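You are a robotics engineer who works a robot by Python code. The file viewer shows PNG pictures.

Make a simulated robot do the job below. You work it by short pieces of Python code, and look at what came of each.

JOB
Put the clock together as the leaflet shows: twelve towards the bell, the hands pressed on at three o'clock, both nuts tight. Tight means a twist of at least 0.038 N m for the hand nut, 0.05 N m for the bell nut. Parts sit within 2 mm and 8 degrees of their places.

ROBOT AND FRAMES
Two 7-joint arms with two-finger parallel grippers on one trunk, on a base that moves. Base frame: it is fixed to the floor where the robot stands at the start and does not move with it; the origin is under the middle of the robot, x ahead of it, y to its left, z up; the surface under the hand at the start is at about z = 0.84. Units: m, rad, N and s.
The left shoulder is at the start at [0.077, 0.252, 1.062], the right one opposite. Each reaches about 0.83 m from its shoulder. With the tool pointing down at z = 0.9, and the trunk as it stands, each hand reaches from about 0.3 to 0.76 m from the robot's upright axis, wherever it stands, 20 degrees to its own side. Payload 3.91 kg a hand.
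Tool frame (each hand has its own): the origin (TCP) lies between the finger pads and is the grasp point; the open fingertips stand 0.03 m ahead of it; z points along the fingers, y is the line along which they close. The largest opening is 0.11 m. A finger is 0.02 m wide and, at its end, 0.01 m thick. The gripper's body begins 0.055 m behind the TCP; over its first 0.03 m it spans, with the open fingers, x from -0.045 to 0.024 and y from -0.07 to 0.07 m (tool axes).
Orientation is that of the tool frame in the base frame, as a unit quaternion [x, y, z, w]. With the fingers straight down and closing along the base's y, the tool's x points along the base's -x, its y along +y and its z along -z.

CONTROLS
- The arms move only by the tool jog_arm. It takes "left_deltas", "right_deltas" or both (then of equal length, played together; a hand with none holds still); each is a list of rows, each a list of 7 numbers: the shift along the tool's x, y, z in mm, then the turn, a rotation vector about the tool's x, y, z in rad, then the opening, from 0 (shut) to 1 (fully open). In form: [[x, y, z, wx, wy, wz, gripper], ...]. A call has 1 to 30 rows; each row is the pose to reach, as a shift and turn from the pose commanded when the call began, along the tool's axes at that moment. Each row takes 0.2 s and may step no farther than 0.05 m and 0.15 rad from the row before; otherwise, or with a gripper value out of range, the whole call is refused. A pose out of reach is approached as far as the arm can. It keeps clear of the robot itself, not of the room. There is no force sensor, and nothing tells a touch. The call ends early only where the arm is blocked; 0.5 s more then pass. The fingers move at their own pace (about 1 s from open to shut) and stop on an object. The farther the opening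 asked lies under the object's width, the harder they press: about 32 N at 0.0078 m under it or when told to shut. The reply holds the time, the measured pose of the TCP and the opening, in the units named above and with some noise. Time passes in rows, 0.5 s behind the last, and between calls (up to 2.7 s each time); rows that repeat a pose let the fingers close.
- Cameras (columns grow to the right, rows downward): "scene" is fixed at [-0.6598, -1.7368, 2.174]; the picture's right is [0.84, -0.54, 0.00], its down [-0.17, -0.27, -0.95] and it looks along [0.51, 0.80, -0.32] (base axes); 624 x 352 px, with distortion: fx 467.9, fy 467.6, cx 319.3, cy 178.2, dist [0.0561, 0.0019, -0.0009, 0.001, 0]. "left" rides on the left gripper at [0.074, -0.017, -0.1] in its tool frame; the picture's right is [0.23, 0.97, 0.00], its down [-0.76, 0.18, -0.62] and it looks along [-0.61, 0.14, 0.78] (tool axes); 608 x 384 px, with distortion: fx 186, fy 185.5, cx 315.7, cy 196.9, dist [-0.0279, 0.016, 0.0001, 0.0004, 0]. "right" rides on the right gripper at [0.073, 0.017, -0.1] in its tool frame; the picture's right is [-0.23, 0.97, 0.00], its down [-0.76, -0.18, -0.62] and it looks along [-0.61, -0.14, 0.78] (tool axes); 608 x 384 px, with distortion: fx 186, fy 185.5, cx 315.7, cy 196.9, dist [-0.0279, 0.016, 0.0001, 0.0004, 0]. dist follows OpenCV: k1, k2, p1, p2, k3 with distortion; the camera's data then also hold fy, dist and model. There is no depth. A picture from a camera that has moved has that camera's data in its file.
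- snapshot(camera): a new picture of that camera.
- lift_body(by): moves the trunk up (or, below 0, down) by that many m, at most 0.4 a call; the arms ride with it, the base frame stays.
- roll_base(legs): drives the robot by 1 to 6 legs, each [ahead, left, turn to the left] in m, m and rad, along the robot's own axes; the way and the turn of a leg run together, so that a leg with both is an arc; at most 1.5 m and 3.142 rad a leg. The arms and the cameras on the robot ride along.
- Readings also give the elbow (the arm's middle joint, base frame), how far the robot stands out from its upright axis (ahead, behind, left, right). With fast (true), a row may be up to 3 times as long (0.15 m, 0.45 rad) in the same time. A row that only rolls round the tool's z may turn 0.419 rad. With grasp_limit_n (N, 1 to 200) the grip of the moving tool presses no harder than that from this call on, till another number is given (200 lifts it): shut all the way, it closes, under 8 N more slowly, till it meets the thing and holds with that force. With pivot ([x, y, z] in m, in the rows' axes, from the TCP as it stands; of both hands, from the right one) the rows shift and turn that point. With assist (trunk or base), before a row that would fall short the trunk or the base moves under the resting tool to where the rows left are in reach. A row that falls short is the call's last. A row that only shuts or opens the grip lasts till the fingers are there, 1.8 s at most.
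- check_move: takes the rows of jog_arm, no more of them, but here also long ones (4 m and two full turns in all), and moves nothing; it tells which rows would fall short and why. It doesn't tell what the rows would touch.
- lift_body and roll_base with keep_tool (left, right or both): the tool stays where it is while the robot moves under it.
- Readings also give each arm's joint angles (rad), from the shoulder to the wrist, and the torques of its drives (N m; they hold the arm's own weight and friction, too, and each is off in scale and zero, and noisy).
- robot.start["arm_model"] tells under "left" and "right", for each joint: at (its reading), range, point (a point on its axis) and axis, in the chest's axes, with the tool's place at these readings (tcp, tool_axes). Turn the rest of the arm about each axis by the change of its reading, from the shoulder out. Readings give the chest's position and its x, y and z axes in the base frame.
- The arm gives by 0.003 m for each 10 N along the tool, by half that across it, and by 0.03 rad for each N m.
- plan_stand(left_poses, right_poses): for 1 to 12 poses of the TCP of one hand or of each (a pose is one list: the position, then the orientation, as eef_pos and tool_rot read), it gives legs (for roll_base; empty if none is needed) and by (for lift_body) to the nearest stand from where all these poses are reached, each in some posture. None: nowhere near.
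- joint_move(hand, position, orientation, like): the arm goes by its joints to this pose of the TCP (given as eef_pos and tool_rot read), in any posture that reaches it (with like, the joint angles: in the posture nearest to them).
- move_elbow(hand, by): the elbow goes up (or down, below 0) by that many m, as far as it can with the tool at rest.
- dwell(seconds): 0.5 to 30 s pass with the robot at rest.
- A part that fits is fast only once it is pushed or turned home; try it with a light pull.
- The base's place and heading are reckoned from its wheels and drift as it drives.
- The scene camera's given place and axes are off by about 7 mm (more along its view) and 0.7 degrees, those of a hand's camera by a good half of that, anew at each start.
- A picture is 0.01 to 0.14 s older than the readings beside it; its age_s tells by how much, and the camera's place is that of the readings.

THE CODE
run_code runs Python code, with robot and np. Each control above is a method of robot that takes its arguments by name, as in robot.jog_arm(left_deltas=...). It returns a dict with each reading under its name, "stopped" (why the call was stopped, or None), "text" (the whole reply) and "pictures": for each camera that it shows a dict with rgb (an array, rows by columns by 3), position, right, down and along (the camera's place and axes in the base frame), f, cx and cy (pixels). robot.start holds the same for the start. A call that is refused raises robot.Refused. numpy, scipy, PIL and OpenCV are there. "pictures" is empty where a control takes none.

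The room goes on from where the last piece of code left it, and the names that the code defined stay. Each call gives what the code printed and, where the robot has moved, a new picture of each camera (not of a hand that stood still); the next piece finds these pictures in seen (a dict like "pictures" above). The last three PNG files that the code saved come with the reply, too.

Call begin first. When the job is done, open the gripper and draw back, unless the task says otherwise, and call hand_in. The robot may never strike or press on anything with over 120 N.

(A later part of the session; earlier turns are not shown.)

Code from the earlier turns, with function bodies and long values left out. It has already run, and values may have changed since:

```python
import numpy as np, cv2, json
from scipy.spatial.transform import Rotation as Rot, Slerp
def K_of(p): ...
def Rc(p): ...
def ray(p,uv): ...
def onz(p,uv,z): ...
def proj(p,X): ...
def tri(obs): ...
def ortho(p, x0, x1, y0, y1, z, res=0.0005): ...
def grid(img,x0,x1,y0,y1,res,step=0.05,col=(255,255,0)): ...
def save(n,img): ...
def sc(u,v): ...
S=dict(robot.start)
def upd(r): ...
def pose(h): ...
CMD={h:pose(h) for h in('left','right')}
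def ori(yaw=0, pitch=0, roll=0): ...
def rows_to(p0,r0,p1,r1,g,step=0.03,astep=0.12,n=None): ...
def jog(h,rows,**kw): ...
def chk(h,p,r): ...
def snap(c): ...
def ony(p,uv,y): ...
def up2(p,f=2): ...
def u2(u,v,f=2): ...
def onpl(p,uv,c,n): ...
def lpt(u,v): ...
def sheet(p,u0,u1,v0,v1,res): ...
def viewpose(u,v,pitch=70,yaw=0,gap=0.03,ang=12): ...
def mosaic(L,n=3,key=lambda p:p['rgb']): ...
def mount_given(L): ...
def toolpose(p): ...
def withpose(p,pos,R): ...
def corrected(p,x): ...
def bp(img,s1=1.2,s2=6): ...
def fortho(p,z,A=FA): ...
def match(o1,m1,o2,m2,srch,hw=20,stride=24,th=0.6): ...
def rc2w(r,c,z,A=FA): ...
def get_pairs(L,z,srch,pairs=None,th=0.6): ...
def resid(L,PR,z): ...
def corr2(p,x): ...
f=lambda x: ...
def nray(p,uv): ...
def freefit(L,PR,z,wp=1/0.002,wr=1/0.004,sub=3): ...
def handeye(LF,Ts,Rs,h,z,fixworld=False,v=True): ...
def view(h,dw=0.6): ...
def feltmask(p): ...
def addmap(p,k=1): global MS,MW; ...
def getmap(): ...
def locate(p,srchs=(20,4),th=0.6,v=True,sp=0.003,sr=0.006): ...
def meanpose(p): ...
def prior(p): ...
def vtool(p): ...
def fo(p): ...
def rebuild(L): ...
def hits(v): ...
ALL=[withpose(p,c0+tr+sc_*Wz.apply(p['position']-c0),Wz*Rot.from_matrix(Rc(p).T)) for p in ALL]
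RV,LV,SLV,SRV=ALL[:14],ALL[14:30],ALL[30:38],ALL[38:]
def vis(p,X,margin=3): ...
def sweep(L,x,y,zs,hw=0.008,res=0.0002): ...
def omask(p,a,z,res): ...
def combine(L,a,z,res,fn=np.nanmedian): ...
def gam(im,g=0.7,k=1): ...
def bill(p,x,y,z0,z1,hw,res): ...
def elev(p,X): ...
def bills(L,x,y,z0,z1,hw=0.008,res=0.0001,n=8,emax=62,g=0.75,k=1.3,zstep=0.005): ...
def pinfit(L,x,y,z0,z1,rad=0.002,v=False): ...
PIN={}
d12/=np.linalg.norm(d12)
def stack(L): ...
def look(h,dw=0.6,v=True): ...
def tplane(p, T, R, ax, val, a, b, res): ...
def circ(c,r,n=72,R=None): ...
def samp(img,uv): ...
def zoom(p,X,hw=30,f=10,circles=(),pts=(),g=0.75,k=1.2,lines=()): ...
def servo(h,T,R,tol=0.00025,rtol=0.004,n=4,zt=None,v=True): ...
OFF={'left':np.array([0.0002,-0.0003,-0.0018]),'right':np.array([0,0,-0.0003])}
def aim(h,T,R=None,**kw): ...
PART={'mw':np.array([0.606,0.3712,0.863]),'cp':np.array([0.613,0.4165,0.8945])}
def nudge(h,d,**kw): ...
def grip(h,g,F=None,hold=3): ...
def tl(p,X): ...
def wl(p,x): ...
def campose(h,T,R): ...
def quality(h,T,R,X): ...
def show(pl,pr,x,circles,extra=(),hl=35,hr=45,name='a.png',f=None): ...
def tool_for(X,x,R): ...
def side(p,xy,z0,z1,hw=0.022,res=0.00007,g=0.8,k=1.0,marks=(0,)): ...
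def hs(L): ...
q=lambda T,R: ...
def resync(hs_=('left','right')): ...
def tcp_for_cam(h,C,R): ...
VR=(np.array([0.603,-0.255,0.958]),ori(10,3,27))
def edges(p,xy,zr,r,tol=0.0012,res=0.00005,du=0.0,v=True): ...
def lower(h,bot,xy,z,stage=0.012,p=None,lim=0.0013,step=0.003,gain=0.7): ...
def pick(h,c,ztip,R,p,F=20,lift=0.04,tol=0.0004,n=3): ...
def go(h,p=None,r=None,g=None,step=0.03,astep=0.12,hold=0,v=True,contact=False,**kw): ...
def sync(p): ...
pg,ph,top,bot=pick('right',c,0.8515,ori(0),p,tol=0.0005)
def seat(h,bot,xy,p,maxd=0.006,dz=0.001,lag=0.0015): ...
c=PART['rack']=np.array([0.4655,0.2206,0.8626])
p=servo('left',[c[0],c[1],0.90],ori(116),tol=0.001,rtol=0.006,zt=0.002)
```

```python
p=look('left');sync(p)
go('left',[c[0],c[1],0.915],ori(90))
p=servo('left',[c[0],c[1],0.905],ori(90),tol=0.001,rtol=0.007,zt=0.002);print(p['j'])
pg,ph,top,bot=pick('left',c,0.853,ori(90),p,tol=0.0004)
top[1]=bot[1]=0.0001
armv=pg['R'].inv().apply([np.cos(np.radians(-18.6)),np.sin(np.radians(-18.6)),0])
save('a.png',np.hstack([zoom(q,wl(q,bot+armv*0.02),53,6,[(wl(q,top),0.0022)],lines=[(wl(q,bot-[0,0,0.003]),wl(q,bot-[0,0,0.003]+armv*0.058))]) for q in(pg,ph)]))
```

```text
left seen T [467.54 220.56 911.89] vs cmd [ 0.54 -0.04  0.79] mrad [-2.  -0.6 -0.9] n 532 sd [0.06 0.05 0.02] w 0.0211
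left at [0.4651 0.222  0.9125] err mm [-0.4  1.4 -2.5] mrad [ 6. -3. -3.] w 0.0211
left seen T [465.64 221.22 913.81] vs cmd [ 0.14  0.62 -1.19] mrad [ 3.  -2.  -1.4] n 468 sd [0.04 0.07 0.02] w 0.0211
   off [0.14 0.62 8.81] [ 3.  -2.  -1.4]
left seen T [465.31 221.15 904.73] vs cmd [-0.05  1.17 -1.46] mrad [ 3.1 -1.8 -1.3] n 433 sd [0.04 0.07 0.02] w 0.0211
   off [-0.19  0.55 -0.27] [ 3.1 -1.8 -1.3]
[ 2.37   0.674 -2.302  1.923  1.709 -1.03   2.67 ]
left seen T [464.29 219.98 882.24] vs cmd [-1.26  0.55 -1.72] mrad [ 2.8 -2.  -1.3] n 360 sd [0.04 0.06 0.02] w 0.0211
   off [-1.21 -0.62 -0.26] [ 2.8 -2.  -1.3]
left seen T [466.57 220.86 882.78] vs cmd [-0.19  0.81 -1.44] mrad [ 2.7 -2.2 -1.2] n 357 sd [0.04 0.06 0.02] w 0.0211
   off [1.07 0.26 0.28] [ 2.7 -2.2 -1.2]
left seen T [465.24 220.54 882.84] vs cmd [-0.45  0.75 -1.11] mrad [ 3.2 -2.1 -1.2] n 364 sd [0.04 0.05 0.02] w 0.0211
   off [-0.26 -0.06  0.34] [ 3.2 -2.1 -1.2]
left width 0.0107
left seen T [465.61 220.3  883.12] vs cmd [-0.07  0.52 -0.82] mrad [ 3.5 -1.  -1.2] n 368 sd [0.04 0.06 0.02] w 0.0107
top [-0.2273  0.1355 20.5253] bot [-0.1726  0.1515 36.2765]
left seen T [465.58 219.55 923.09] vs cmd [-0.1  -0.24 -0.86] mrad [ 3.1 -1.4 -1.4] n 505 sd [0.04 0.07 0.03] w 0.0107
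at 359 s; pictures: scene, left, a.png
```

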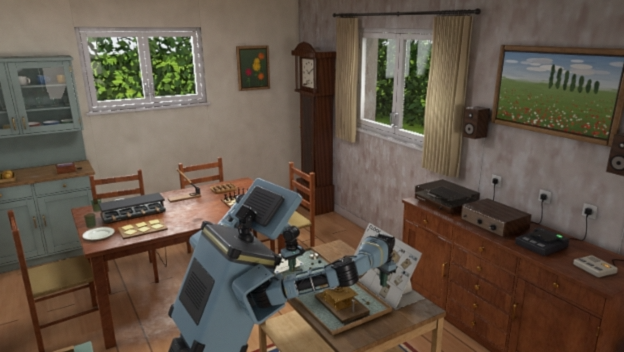

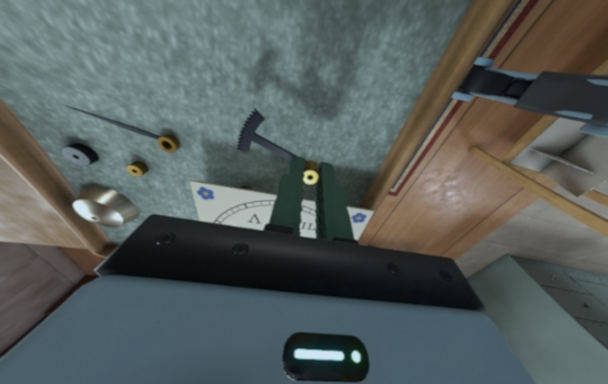

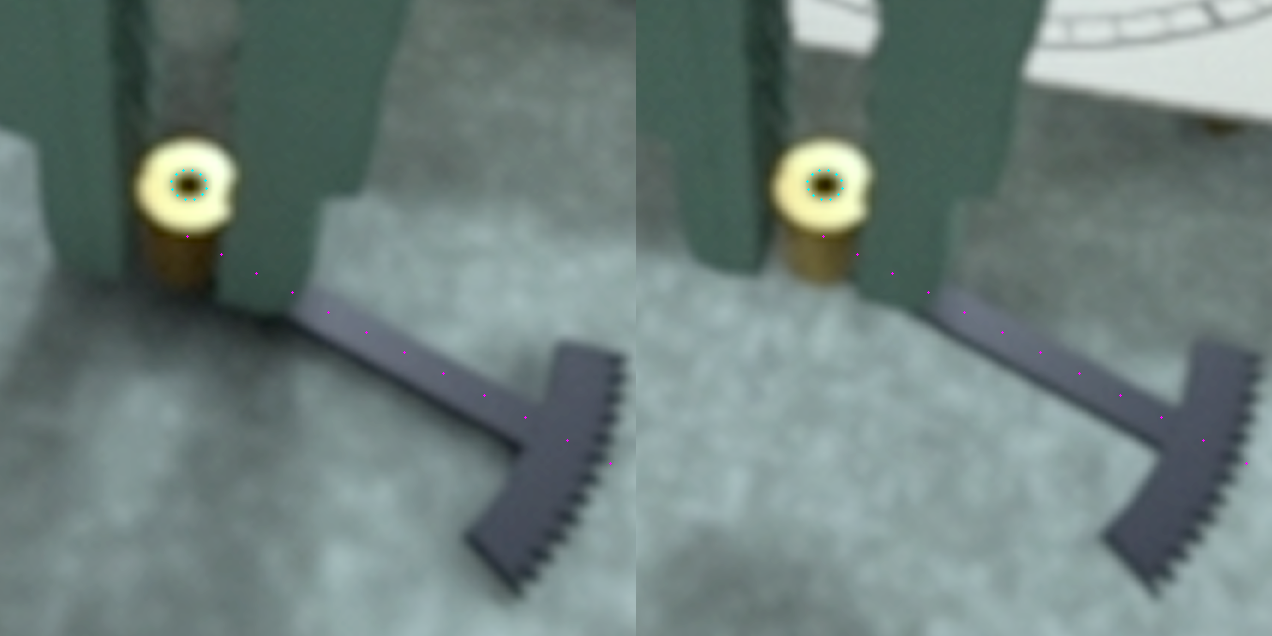

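```python
D={'R':Rot.identity(),'t':np.zeros(3)}
def pose(h): return D['R'].apply(np.array(S[h+'_eef_pos'],float))+D['t'], D['R']*Rot.from_quat(S[h+'_tool_rot'])
def view(h,dw=0.6):
    r=upd(robot.dwell(seconds=dw)); p=snap(h)
    p=withpose(p,D['R'].apply(p['position'])+D['t'],D['R']*Rot.from_matrix(Rc(p).T))
    T,R=pose(h)
    p['tcp']=T;p['q']=R.as_quat();p['h']=h;p['j']=np.array(r[h+'_joint angles']);p['w']=r[h+'_gripper_width'];p['cmd']=CMD[h];p['tq']=np.array(r[h+'_joint torques'])
    return p
def reloc(h):
    for k in CMD: CMD[k]=pose(k)
    p=prior(view(h));T0,R0_=meanpose(p);q=locate(p,(50,12,3),sp=0.02,sr=0.02);T,R=vtool(q)
    dR=Rot.from_rotvec([0,0,(R*R0_.inv()).as_rotvec()[2]]);dt=T-dR.apply(T0);dt[2]=0
    D['R']=dR*D['R'];D['t']=dR.apply(D['t'])+dt
    print('shift at tool',(T-T0)*1000,'yaw mrad',dR.as_rotvec()[2]*1000,'n',q['n'])
    for k in CMD: CMD[k]=pose(k);OFF[k]=np.zeros(3)
    CMD[h]=(T,R)
go('left',[0.48,0.21,1.04]);go('left',[0.55,0.20,1.04],ori(0))
r=upd(robot.roll_base(legs=[[0,-0.12,0]]));print(r['text'])
reloc('left')
dirr=np.degrees(np.arctan2(*(np.array([0.5588,-0.1538])-PIN['r'])[::-1]));print(dirr)
a0=ori(0).apply(armv);yaw=dirr-np.degrees(np.arctan2(a0[1],a0[0]));print(yaw)
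for z in(1.03,0.955): print(chk('left',[*PIN['r'],z],ori(yaw)))
```

```text
left at [0.4784 0.2076 1.0372] err mm [-1.6 -2.4 -2.8] mrad [ 6. -0. -3.] w 0.0107
left at [0.5503 0.1999 1.0388] err mm [ 0.3 -0.1 -1.2] mrad [ 2.  2. -4.] w 0.0107
time_s: 367.0
left_eef_pos: [0.5506, 0.0762, 1.038]
left_tool_rot: [0.003, 1.0, 0.001, -0.001]
left_gripper_width: 0.0107
left_joint angles: [2.388, 0.609, -1.866, 1.552, 1.871, -1.503, 0.883]
left_joint torques: [16.49, -1.9, 6.0, -2.33, -0.13, -0.06, 0.09]
left_elbow: [0.3333, 0.2998, 1.2419]
right_eef_pos: [0.63, -0.4503, 1.0503]
right_tool_rot: [0.0, 1.0, 0.002, -0.003]
right_gripper_width: 0.0048
right_joint angles: [2.342, 0.621, -1.89, 1.068, -1.279, 1.588, -2.733]
right_joint torques: [21.28, -2.15, 7.18, -2.04, 0.01, 0.05, -0.11]
right_elbow: [0.3375, -0.5434, 1.229]
trunk travel left (down, up): [-0.409, 0.105]
robot x, y, heading: [-0.0027, -0.1201, -0.001]
stands out: [0.679, 0.287, 0.495, 0.496]
chest position: [0.0434, -0.1223, 1.1559]
chest axes: [[0.8999, 0.0007, -0.4361], [-0.0006, 1.0, 0.0003], [0.4361, 0.0, 0.8999]]
loc n 1224 med px 0.04 d [ 0.2  1.7  1.3  0.6 -1.6 -0.2] sd [0.08 0.04 0.03 0.14 0.25 0.06]
shift at tool [0.3197 1.7023 1.4624] yaw mrad -0.22196132620066783 n 1224
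-136.04983512635184
-27.519803605322622
every row is in reach
every row is in reach
at 368 s; pictures: scene, right, left
```

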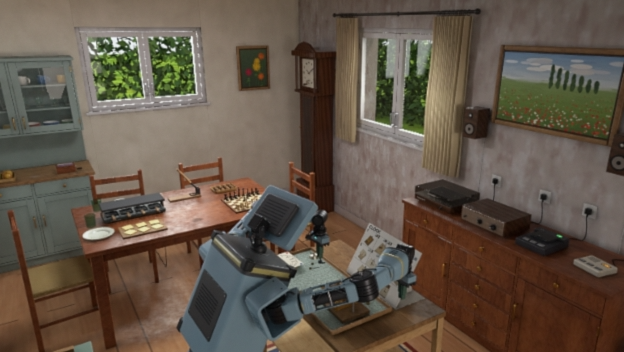

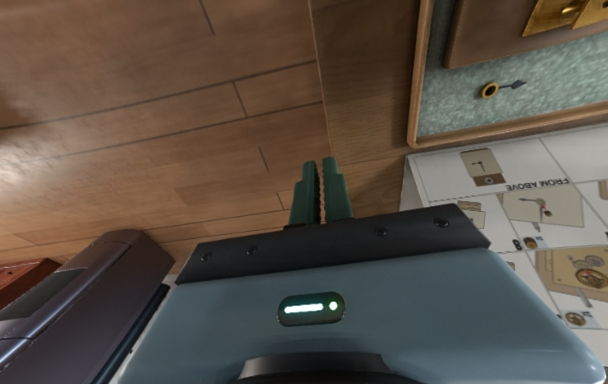

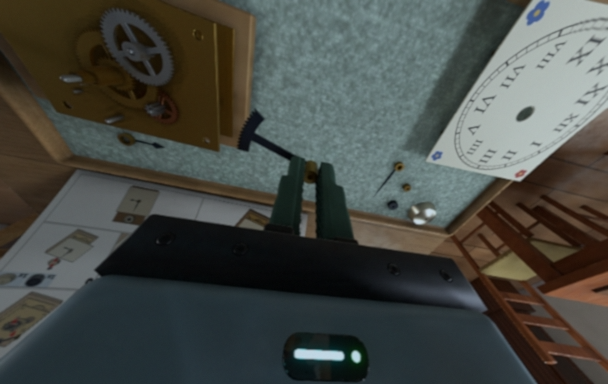

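```python
b1=pinfit(ALL,0.5637,-0.1590,0.9195,0.925,rad=0.001);b2=pinfit(ALL,0.5539,-0.1492,0.9195,0.925,rad=0.001)
m_=(b1+b2)/2;dirr=np.degrees(np.arctan2(*(m_-PIN['r'])[::-1]));yaw=dirr-np.degrees(np.arctan2(a0[1],a0[0]));print(dirr,yaw,np.linalg.norm(b1-b2))
Tg=tool_for([*PIN['r'],0.9378],bot,ori(yaw))
go('left',[Tg[0],Tg[1],1.04],ori(yaw));pl=look('left')
nudge('left',Tg+[0,0,0.01]-pl['T'],step=0.015)
Tv=np.array([0.645,-0.30,0.945]);print(chk('right',Tv,VR[1]),quality('right',Tv,VR[1],np.array([*PIN['r'],0.935])))
go('right',Tv+[0,-0.03,0.05],VR[1]);go('right',Tv,step=0.02)
pl=look('left');nudge('left',Tg-pl['T'],step=0.004,v=False)
pl=servo('left',Tg,ori(yaw),tol=0.0003,rtol=0.008,zt=0.001)
pr=look('right')
mk=(0,-0.002,0.002,-0.006,0.006)
save('a.png',hs([side(pr,PIN['r'],0.905,0.96,marks=mk,hw=0.025,res=0.00007,k=1.),side(pl,PIN['r'],0.90,0.975,marks=mk,k=1.6,hw=0.015,res=0.0001),zoom(pl,wl(pl,bot+armv*0.02),50,5,[([*b,0.926],0.001) for b in(b1,b2)],k=1.6)]))
```

```text
pin 0.56317 -0.15840 n=11 rms 0.18 mm, width 3.6 sd [0.0719 0.1193]
pin 0.55428 -0.14913 n=5 rms 0.20 mm, width 3.5 sd [0.1026 0.1691]
-136.18877278385827 -27.658741262829054 0.012843956684273022
left at [ 0.5831 -0.1299  1.0404] err mm [1.4 1.7 0.4] mrad [-3. -3.  2.] w 0.0107
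left seen T [ 582.53 -130.71 1041.11] vs cmd [0.89 0.89 1.11] mrad [-2.5 -2.3  0.2] n 850 sd [0.1  0.05 0.06] w 0.0107
left at [ 0.5818 -0.1319  0.983 ] err mm [1.  0.6 0. ] mrad [-0. -2.  2.] w 0.0107
every row is in reach uv [482.  69.] px/mm across 1.54 up 1.30 elev 27 az 87
right at [ 0.6457 -0.3283  0.9933] err mm [ 0.7  1.7 -1.7] mrad [-2.  3.  5.] w 0.0048
right at [ 0.6451 -0.2986  0.9423] err mm [ 0.1  1.4 -2.7] mrad [-2.  3.  3.] w 0.0048
left seen T [ 581.22 -132.64  983.79] vs cmd [ 0.46 -0.15  0.83] mrad [-0.6  2.7 -0.1] n 580 sd [0.08 0.05 0.06] w 0.0107
left seen T [ 582.12 -131.55  974.25] vs cmd [ 0.94 -0.11  1.  ] mrad [-0.6  2.7 -0.2] n 541 sd [0.08 0.05 0.05] w 0.0107
   off [0.47 0.05 0.17] [-0.6  2.7 -0.2]
left seen T [ 580.83 -131.77  974.32] vs cmd [ 0.13 -0.28  1.24] mrad [-0.7  2.6  0. ] n 538 sd [0.08 0.05 0.06] w 0.0107
   off [-0.81 -0.18  0.24] [-0.7  2.6  0. ]
left seen T [ 581.35 -130.96  974.14] vs cmd [-0.16  0.36  1.31] mrad [-0.6  2.6 -0.2] n 542 sd [0.08 0.05 0.06] w 0.0107
   off [-0.29  0.64  0.07] [-0.6  2.6 -0.2]
left seen T [ 581.62 -132.45  973.08] vs cmd [-0.18 -0.49  0.31] mrad [-0.6  2.7 -0.3] n 528 sd [0.08 0.05 0.06] w 0.0107
   off [-0.02 -0.85 -1.  ] [-0.6  2.7 -0.3]
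right seen T [ 644.13 -299.19  943.19] vs cmd [-0.87  0.81 -1.81] mrad [-2.9 -0.1  1.7] n 178 sd [0.15 0.06 0.31] w 0.0048
at 381 s; pictures: scene, right, left, a.png
```

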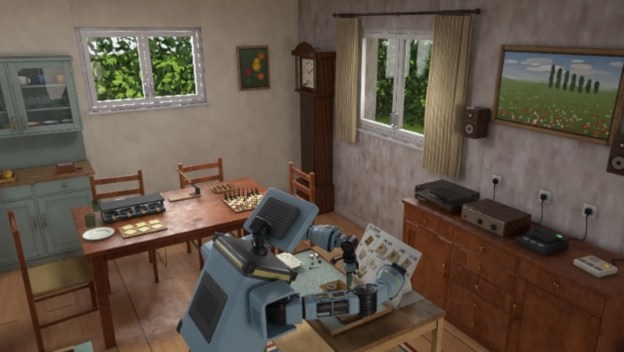

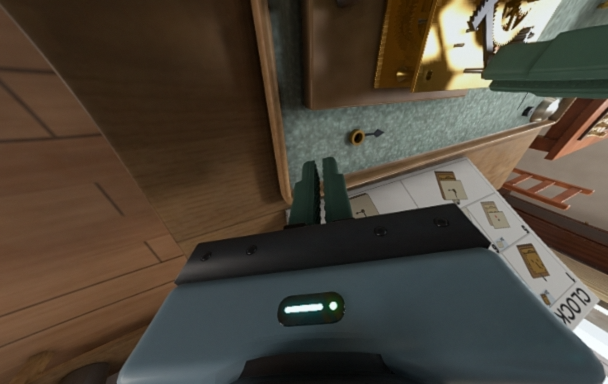

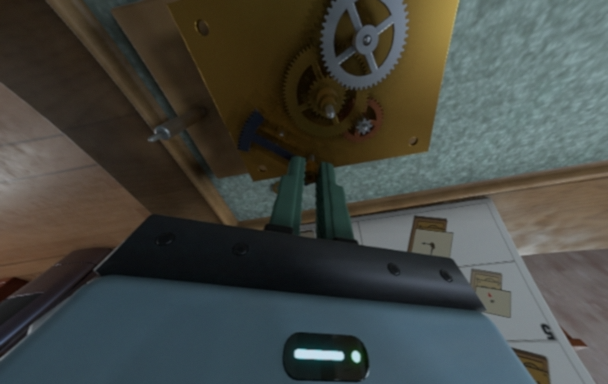

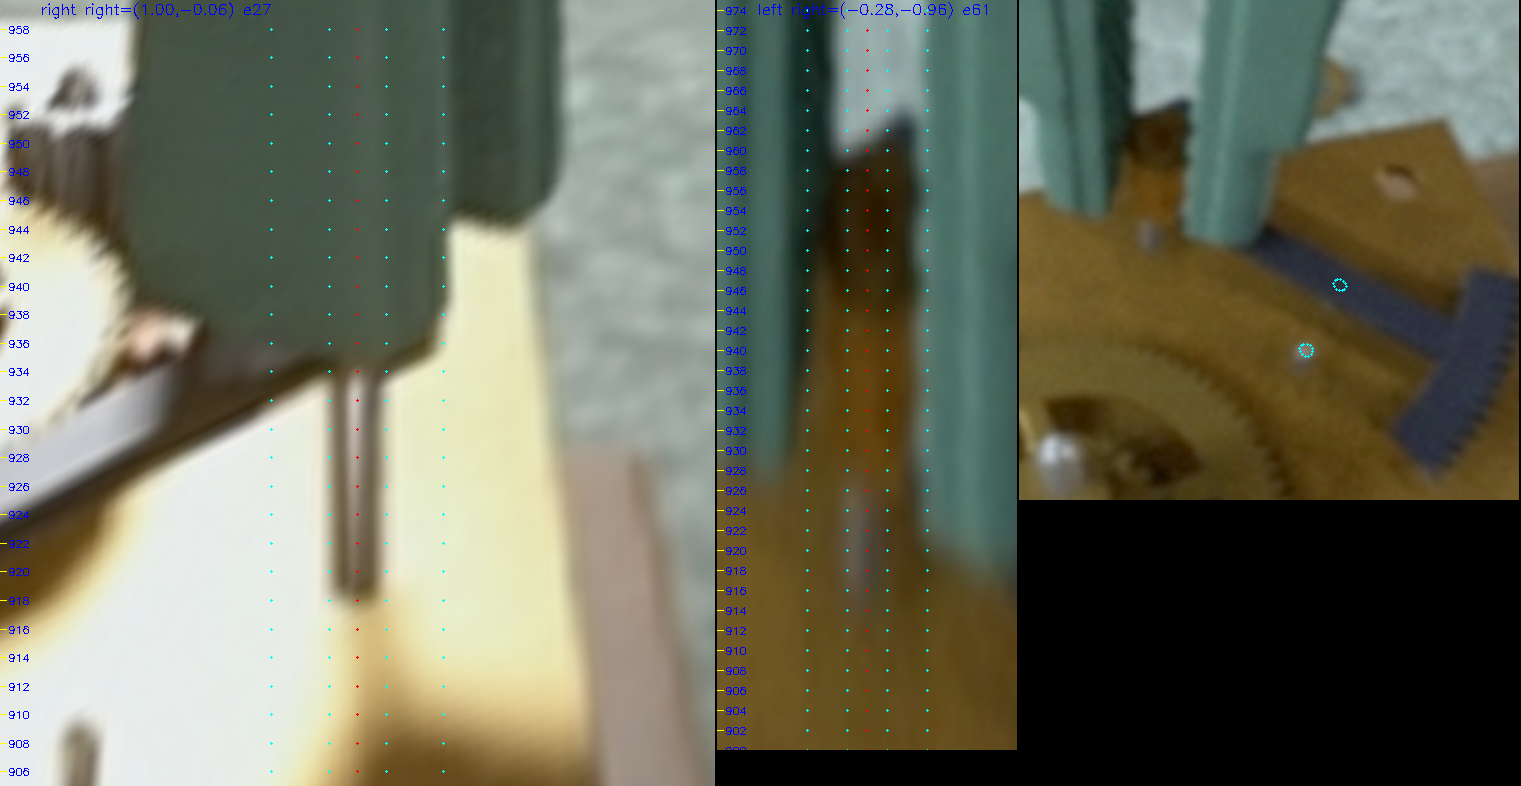

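```python
out=[]
for i,p in enumerate(ALL+[pl]):
    X=np.array([*PIN['r'],0.927])
    if vis(p,X):
        im,u=bill(p,*PIN['r'],0.91,0.945,0.007,0.0001)
        if abs(u[1])>0.6:
            im=gam(im,0.8,1.8);im[::20,70]=(255,0,0);im[::20,50]=im[::20,90]=(0,255,255);cv2.putText(im,'%d %.2f %.2f'%(i,u[0],u[1]),(2,12),0,0.4,(0,255,255),1);out.append(im)
save('a.png',hs(out))
```

```text
at 381 s; pictures: a.png
```

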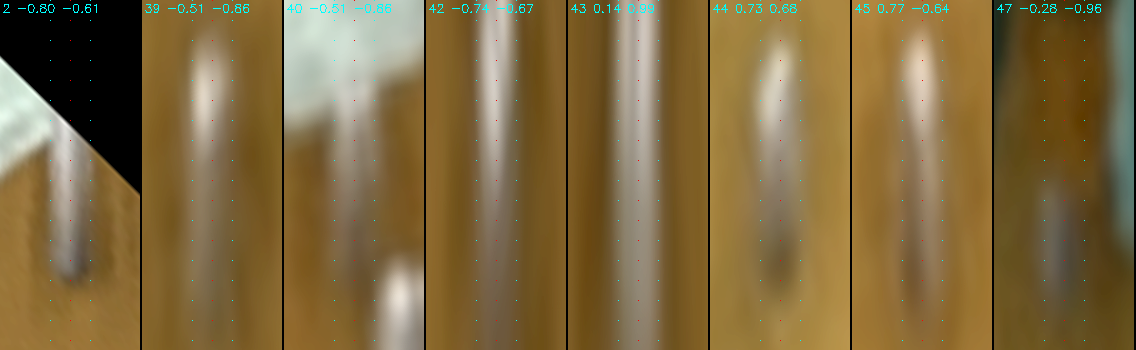

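```python
def servo(h,T,R,tol=0.00035,rtol=0.008,n=5,zt=None,v=True):
    T=np.array(T,float);hist=[]
    for i in range(n):
        p=look(h,v=False);e=T-p['T'];er=R*p['R'].inv()
        if v: print('   ',h,'off',np.round(-e*1000,2),np.round(-er.as_rotvec()*1000,1),'n',p['n'])
        if (np.linalg.norm(e[:2])<tol and abs(e[2])<(zt or 2*tol) and er.magnitude()<rtol) or i==n-1: return p
        g=0.55 if np.linalg.norm(e)<0.0016 else 0.9
        go(h,CMD[h][0]+e*g,(Rot.from_rotvec(er.as_rotvec()*0.7)*CMD[h][1]) if er.magnitude()>rtol else None,v=False)
pl=servo('left',Tg+[-0.0001,0.0001,0],ori(yaw),zt=0.0012)
nudge('left',[0,0,-0.006],step=0.001,v=False)
pl=look('left');print((wl(pl,bot)-[*PIN['r'],0])*1000,pl['tq'])
pr=look('right')
def rackpic(): return zoom(pl,wl(pl,bot+armv*0.02),53,7,[([*b,0.926],0.001) for b in(b1,b2)]+[(wl(pl,top),0.0022)],k=1.8,lines=[(wl(pl,bot-[0,0,0.003]),wl(pl,bot-[0,0,0.003]+armv*0.058))])
save('a.png',hs([side(pr,PIN['r'],0.905,0.96,marks=mk,hw=0.025,res=0.00007,k=1.),rackpic()]))
```

```text
left off [ 0.12 -0.85 -0.96] [-0.7  2.6 -0.1] n 533
    left off [ 0.09 -0.9  -0.96] [-0.7  2.7 -0.2] n 530
    left off [ 0.11 -0.91 -0.02] [-0.6  2.5 -0.2] n 534
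    left off [-0.12  0.54 -0.09] [-0.6  2.5 -0.1] n 540
    left off [-0.09  0.48  0.93] [-0.7  2.6 -0.2] n 548
left seen T [ 581.66 -130.91  968.98] vs cmd [-0.04 -0.12  1.1 ] mrad [-0.8  2.9 -0.1] n 515 sd [0.08 0.05 0.06] w 0.0107
[ -0.0873   0.6555 932.7069] [18.52  1.05  4.87 -2.45 -0.18 -0.06  0.05]
right seen T [ 644.18 -299.13  943.08] vs cmd [-0.82  0.87 -1.92] mrad [-2.7 -0.2  1.8] n 174 sd [0.15 0.06 0.31] w 0.0048
at 388 s; pictures: scene, left, a.png
```

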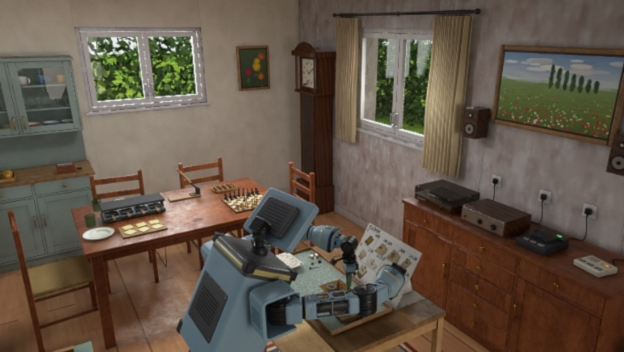

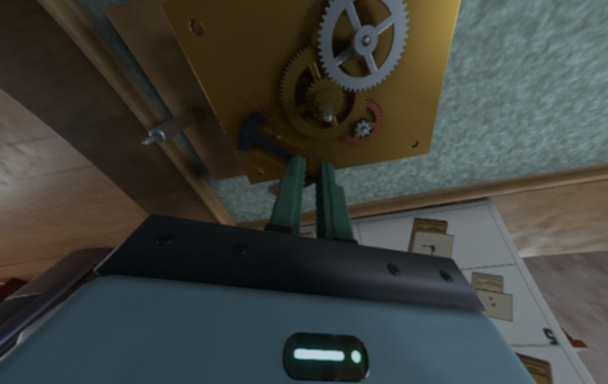

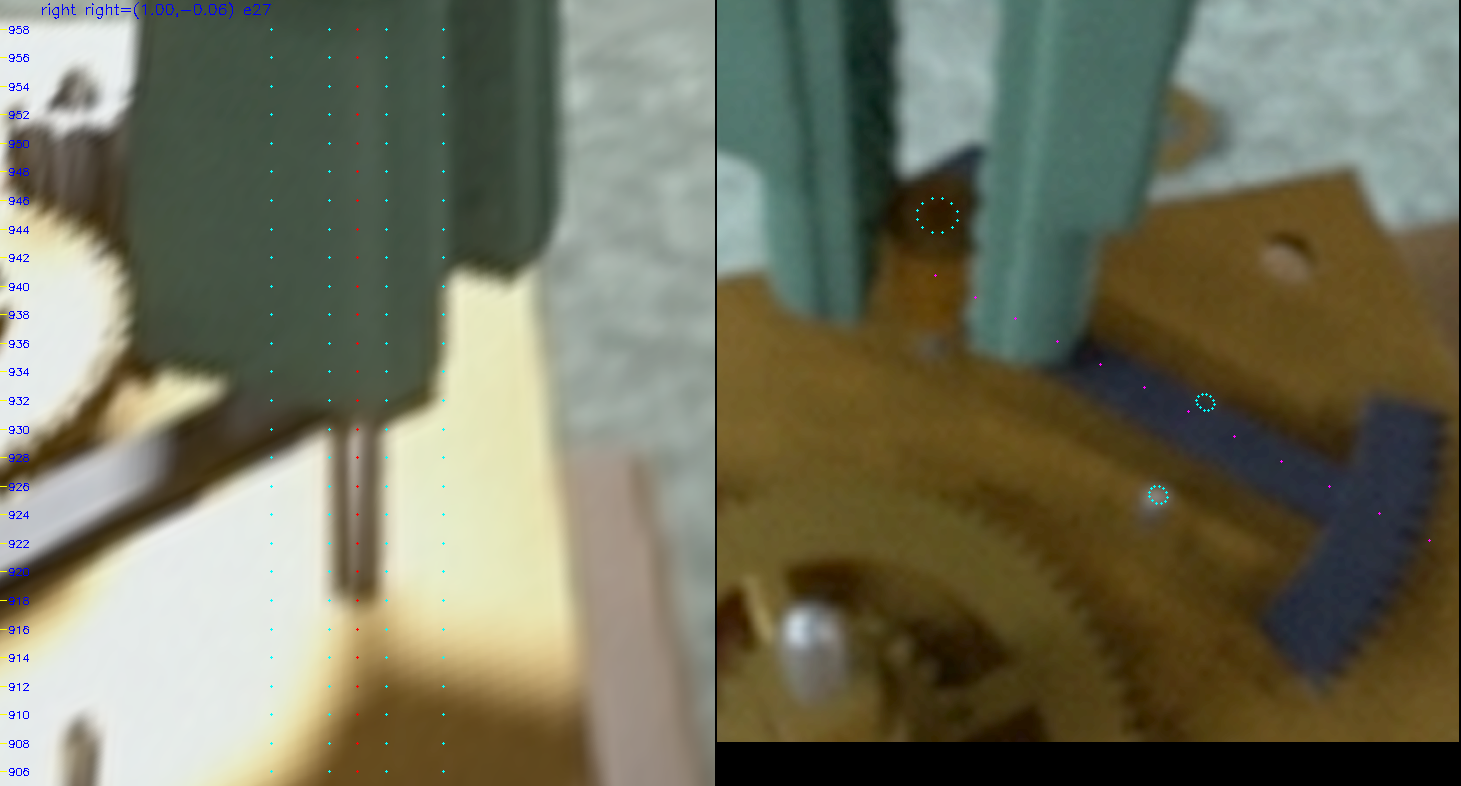

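```python
pl=lower('left',bot,PIN['r'],0.9195,p=pl,stage=0.005,step=0.001,gain=0.3,lim=0.0016)
pl=seat('left',bot,PIN['r'],pl)
pr=look('right')
save('a.png',hs([side(pr,PIN['r'],0.895,0.95,marks=mk,hw=0.025,res=0.00007,k=1.),rackpic()]))
```

```text
bottom [  0.07   0.56 927.35] lag -0.36 tq [18.65  1.41  5.03 -2.38 -0.11 -0.05] w 0.0107
bottom [  0.17   0.45 922.25] lag -0.10 tq [18.56  1.67  5.04 -2.53 -0.11 -0.04] w 0.0107
bottom [  0.2    0.46 919.  ] lag -0.50 tq [18.71  1.6   4.95 -2.54 -0.09 -0.03] w 0.0107
bottom [  0.21   0.43 918.81] lag 0.82 [17.4   1.33  4.35 -1.96 -0.08 -0.07  0.09]
bottom [  0.2    0.44 918.79] lag 1.79 [16.51  1.18  3.96 -1.94 -0.06 -0.01  0.08]
right seen T [ 643.79 -299.2   943.49] vs cmd [-1.21  0.8  -1.51] mrad [-3.3 -0.3  1.5] n 184 sd [0.15 0.06 0.3 ] w 0.0048
at 396 s; pictures: scene, left, a.png
```

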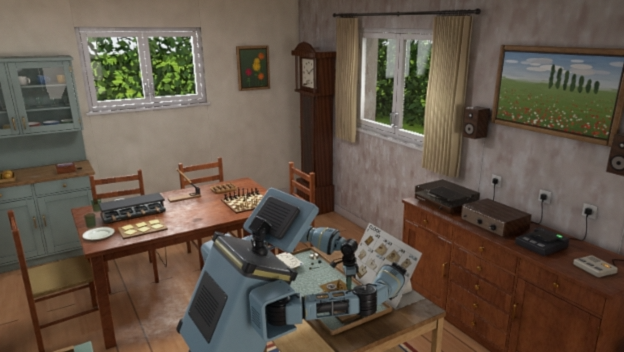

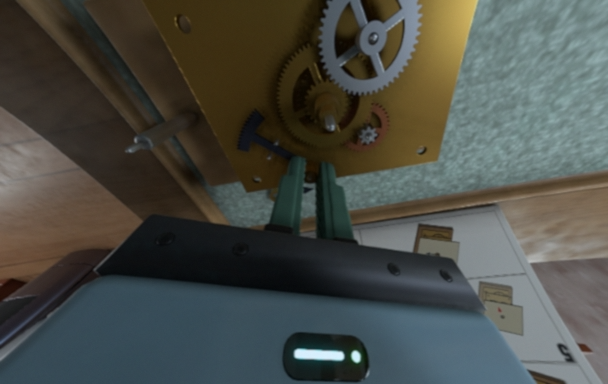

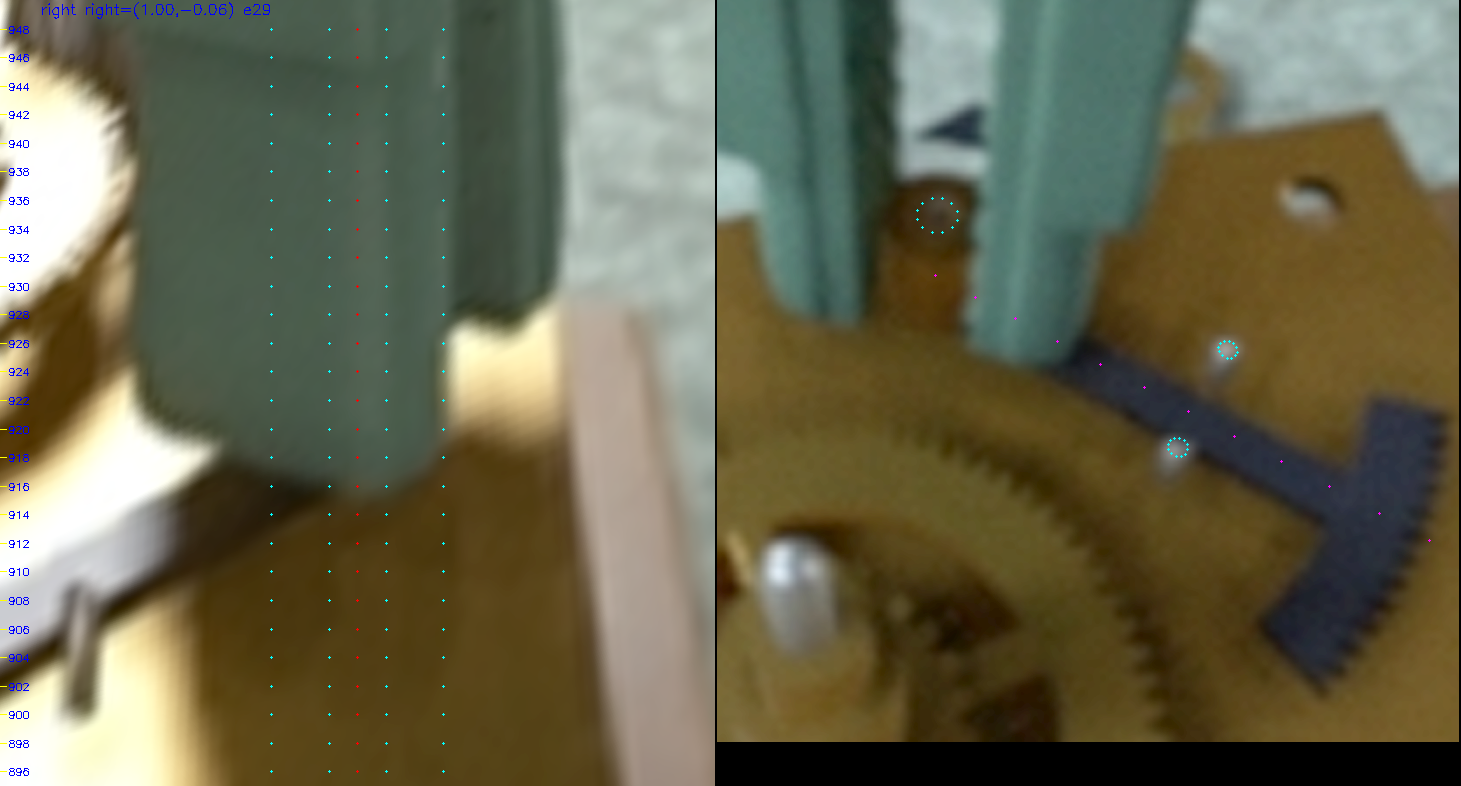

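```python
grip('left',0.18)
nudge('left',[0,0,0.08],step=0.015)
go('left',[0.55,0.12,1.05],ori(0))
go('right',Tv+[0,0,0.09]);go('right',[0.61,-0.12,1.02],ori(0))
pr=look('right');CHK=[pr]
a=(0.47,0.615,-0.2,-0.015);res=0.00015
im=gam(ortho(pr,*a,0.9215,res),0.8,1.4)
save('a.png',grid(im,*a,res,0.02))
b=PIN['c']+d12*0.1265
save('b.png',bills(ALL+[pr,pl],b[0],b[1],0.925,0.965,hw=0.008,res=0.0001,emax=70,n=10))
```

```text
left width 0.0197
left at [ 0.5818 -0.1304  1.0307] err mm [ 0.1  0.9 -2.4] mrad [-2.  0.  2.] w 0.0197
left at [0.5497 0.1212 1.0492] err mm [-0.3  1.2 -0.8] mrad [-4. -2.  2.] w 0.0197
right at [ 0.6453 -0.3     1.034 ] err mm [ 0.3 -0.  -1. ] mrad [-4.  3.  3.] w 0.0048
right at [ 0.6108 -0.1187  1.0188] err mm [ 0.8  1.3 -1.2] mrad [-6. -4. -0.] w 0.0048
right seen T [ 609.7  -118.85 1019.79] vs cmd [-0.3   1.15 -0.21] mrad [-8.8 -3.5  1.4] n 689 sd [0.1  0.05 0.06] w 0.0048
at 406 s; pictures: scene, right, left, a.png, b.png
```

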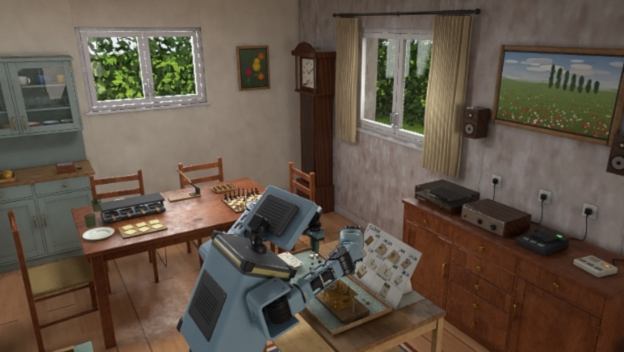

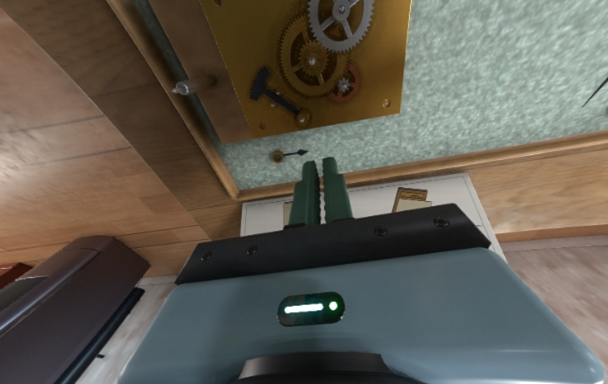

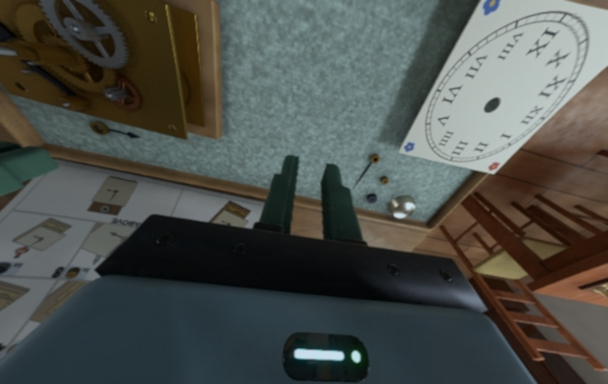

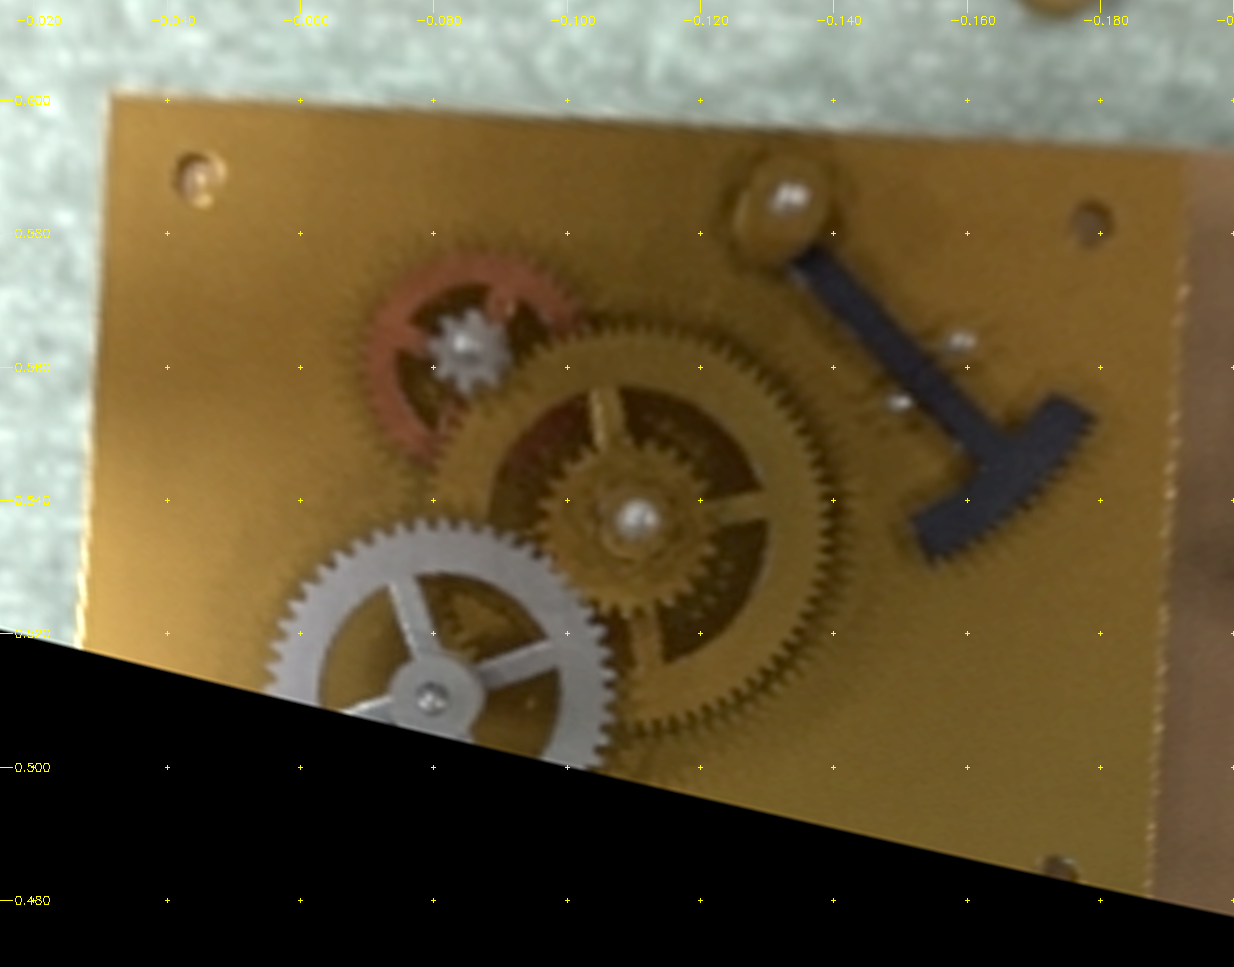

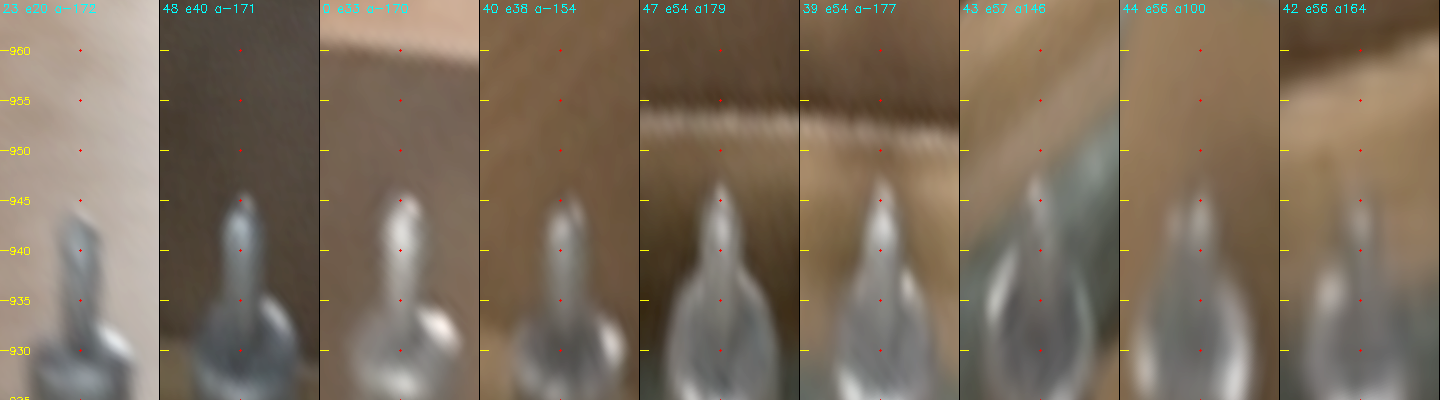

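```python
PIN['b']=np.array([0.5292,-0.2356])
zs=np.arange(0.87,0.89,0.00025)
for x,y in[(0.55,0.275),(0.53,0.34),(0.475,0.29),(0.475,0.345)]:
    L=[p for p in ALL if vis(p,[x,y,0.88],12) and elev(p,np.array([x,y,0.88]))>38];s_=sweep(L,x,y,zs,0.012);print(len(L),zs[s_.argmax()],s_.max())
a=(0.33,0.60,0.22,0.50);res=0.00025
L=[SLV[7],SLV[6],SLV[5],SLV[4],SLV[1],LV[0],RV[8],RV[13]]
save('a.png',grid(gam(combine(L,a,0.8808,res),0.9,1.),*a,res,0.02))
```

```text
17 0.8807499999999988 0.96658534
6 0.8807499999999988 0.9640535
11 0.8807499999999988 0.9498481
4 0.8802499999999989 0.92841107
at 406 s; pictures: a.png
```

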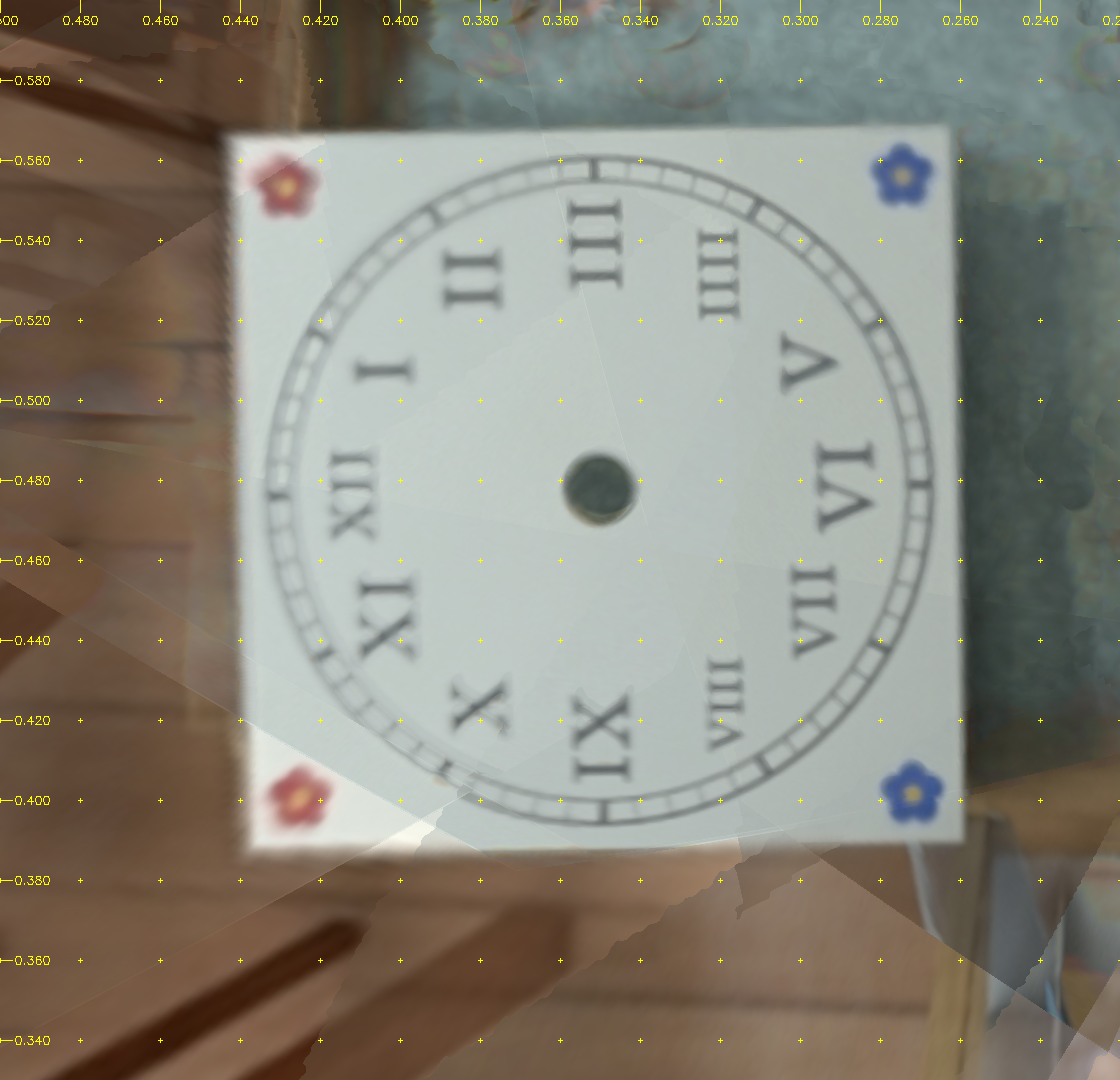

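```python
s=snap('scene')
for n,uv in dict(tableleg=(108,347),chairleg=(85,351),chair2=(160,283),bottomleft=(130,351),bottom=(200,351)).items(): print(n,onz(s,uv,0))
a=(0.28,0.80,0.15,0.55);res=0.0006
L=[SLV[4],SLV[3],SLV[5],SLV[7],LV[0],SLV[0]]
save('a.png',hs([grid(gam(combine([p],a,0.84,res),0.8,1.2),*a,res,0.05) for p in (SLV[4],SLV[0])]))
# cross-section of the near rim: x across, z up, averaged along y
def section(p,x0,x1,z0,z1,y,res=0.0001):
    xs=np.arange(x0,x1,res);uv=proj(p,np.c_[xs,np.full(len(xs),y),np.full(len(xs),z0)]);return xs,uv
out=[]
for z in(0.84,0.8468,0.855,0.86,0.865):
    a=(0.34,0.41,0.06,0.075);row=[]
    for i in(3,4,5,7,8,17,18,25,26,28):
        row.append(gam(ortho(ALL[i],*a,z,0.0003),0.8,1.2))
    im=np.hstack(row)
    for x in np.arange(0.35,0.41,0.01): cv2.putText(im,'%.0f'%(x*1000),(0,int((0.41-x)/0.0003)+4),0,0.35,(255,255,0),1)
    cv2.putText(im,'z%.3f'%z,(200,12),0,0.5,(0,0,255),1);out.append(im)
save('b.png',stack([hs(out[:3]),hs(out[3:])]))
```

```text
tableleg [-0.3931  1.4057  0.    ]
chairleg [-0.5304  1.4494  0.    ]
chair2 [0.134  2.0645 0.    ]
bottomleft [-0.2757  1.276   0.    ]
bottom [0.1251 1.0072 0.    ]
at 406 s; pictures: a.png, b.png
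```

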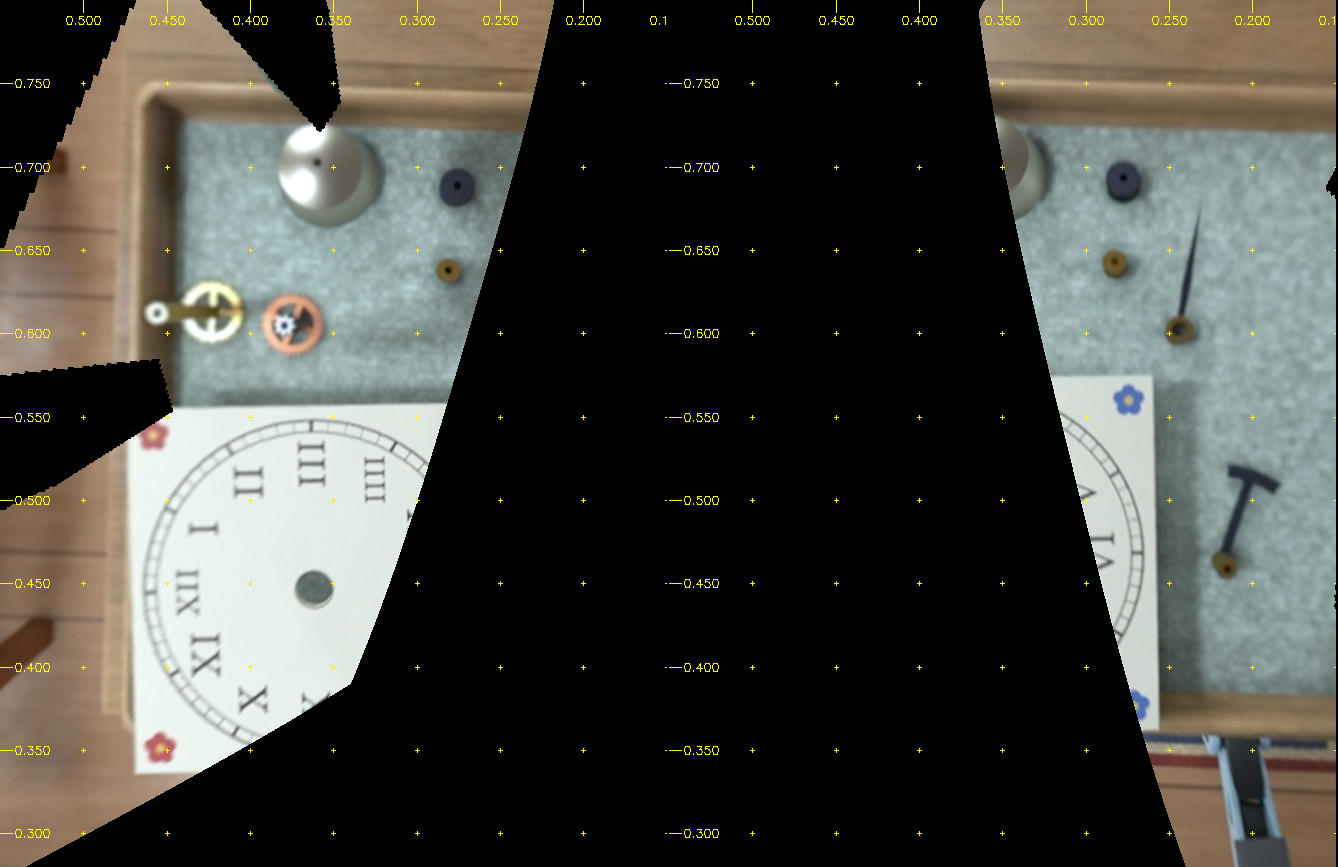

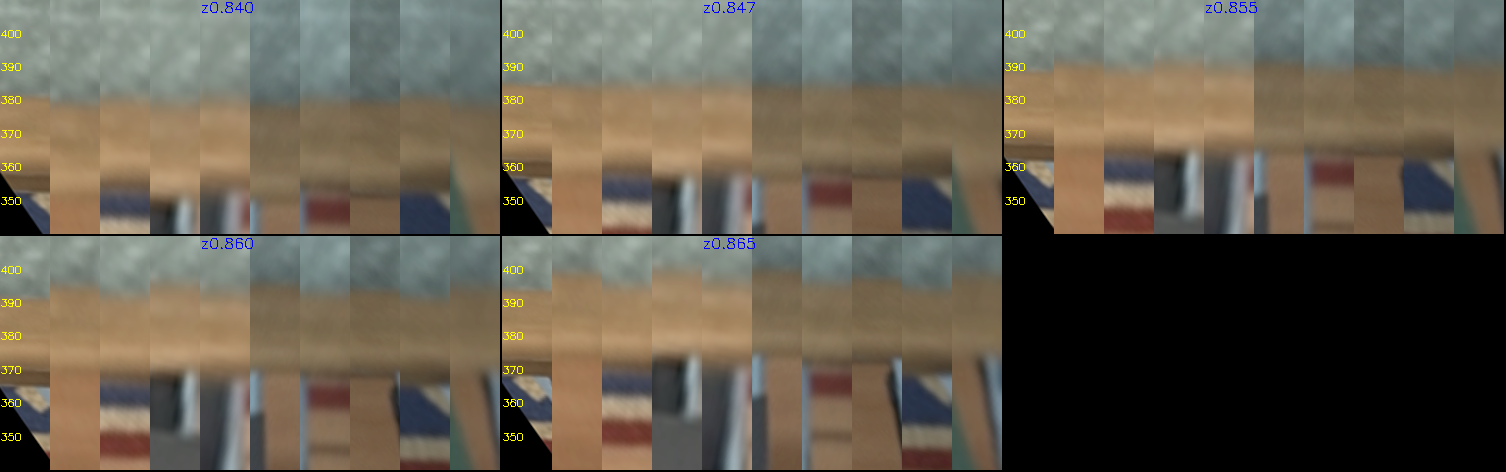

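```python
def hor(yaw,up=True,pitch=0):
    z=np.array([np.cos(np.radians(yaw))*np.cos(np.radians(pitch)),np.sin(np.radians(yaw))*np.cos(np.radians(pitch)),np.sin(np.radians(pitch))])
    y=np.array([0,0,1.])-z*z[2];y/=np.linalg.norm(y);y=y if up else -y
    return Rot.from_matrix(np.c_[np.cross(y,z),y,z])
q=lambda T,R:[*map(float,T),*map(float,R.as_quat())]
print(S['robot x, y, heading'],S['trunk travel left (down, up)'])
for up in(True,False):
    print('pick',up,robot.plan_stand(left_poses=[q([0.31,0.35,0.8795],hor(1,up)),q([0.383,0.35,0.8795],hor(1,up)),q([0.383,0.35,1.0],hor(1,up))])['text'])
    print('hand',up,robot.plan_stand(left_poses=[q([0.45,0.2,1.08],hor(-90,up))],right_poses=[q([0.45,0.0,1.08],hor(90,not up))])['text'])
    print('place',up,robot.plan_stand(right_poses=[q([0.441,-0.104,1.03],hor(-3,up)),q([0.441,-0.104,0.945],hor(-3,up)),q([0.37,-0.10,0.945],hor(-3,up))])['text'])
```

```text
[-0.0027, -0.1203, -0.001] [-0.407, 0.107]
pick True legs: []
by: 0.0
hand True legs: []
by: 0.0
place True legs: [[-0.15, 0.0, 0.0]]
by: -0.1
pick False legs: []
by: 0.0
hand False legs: []
by: 0.0
place False legs: []
by: 0.0
at 406 s; pictures: scene
```

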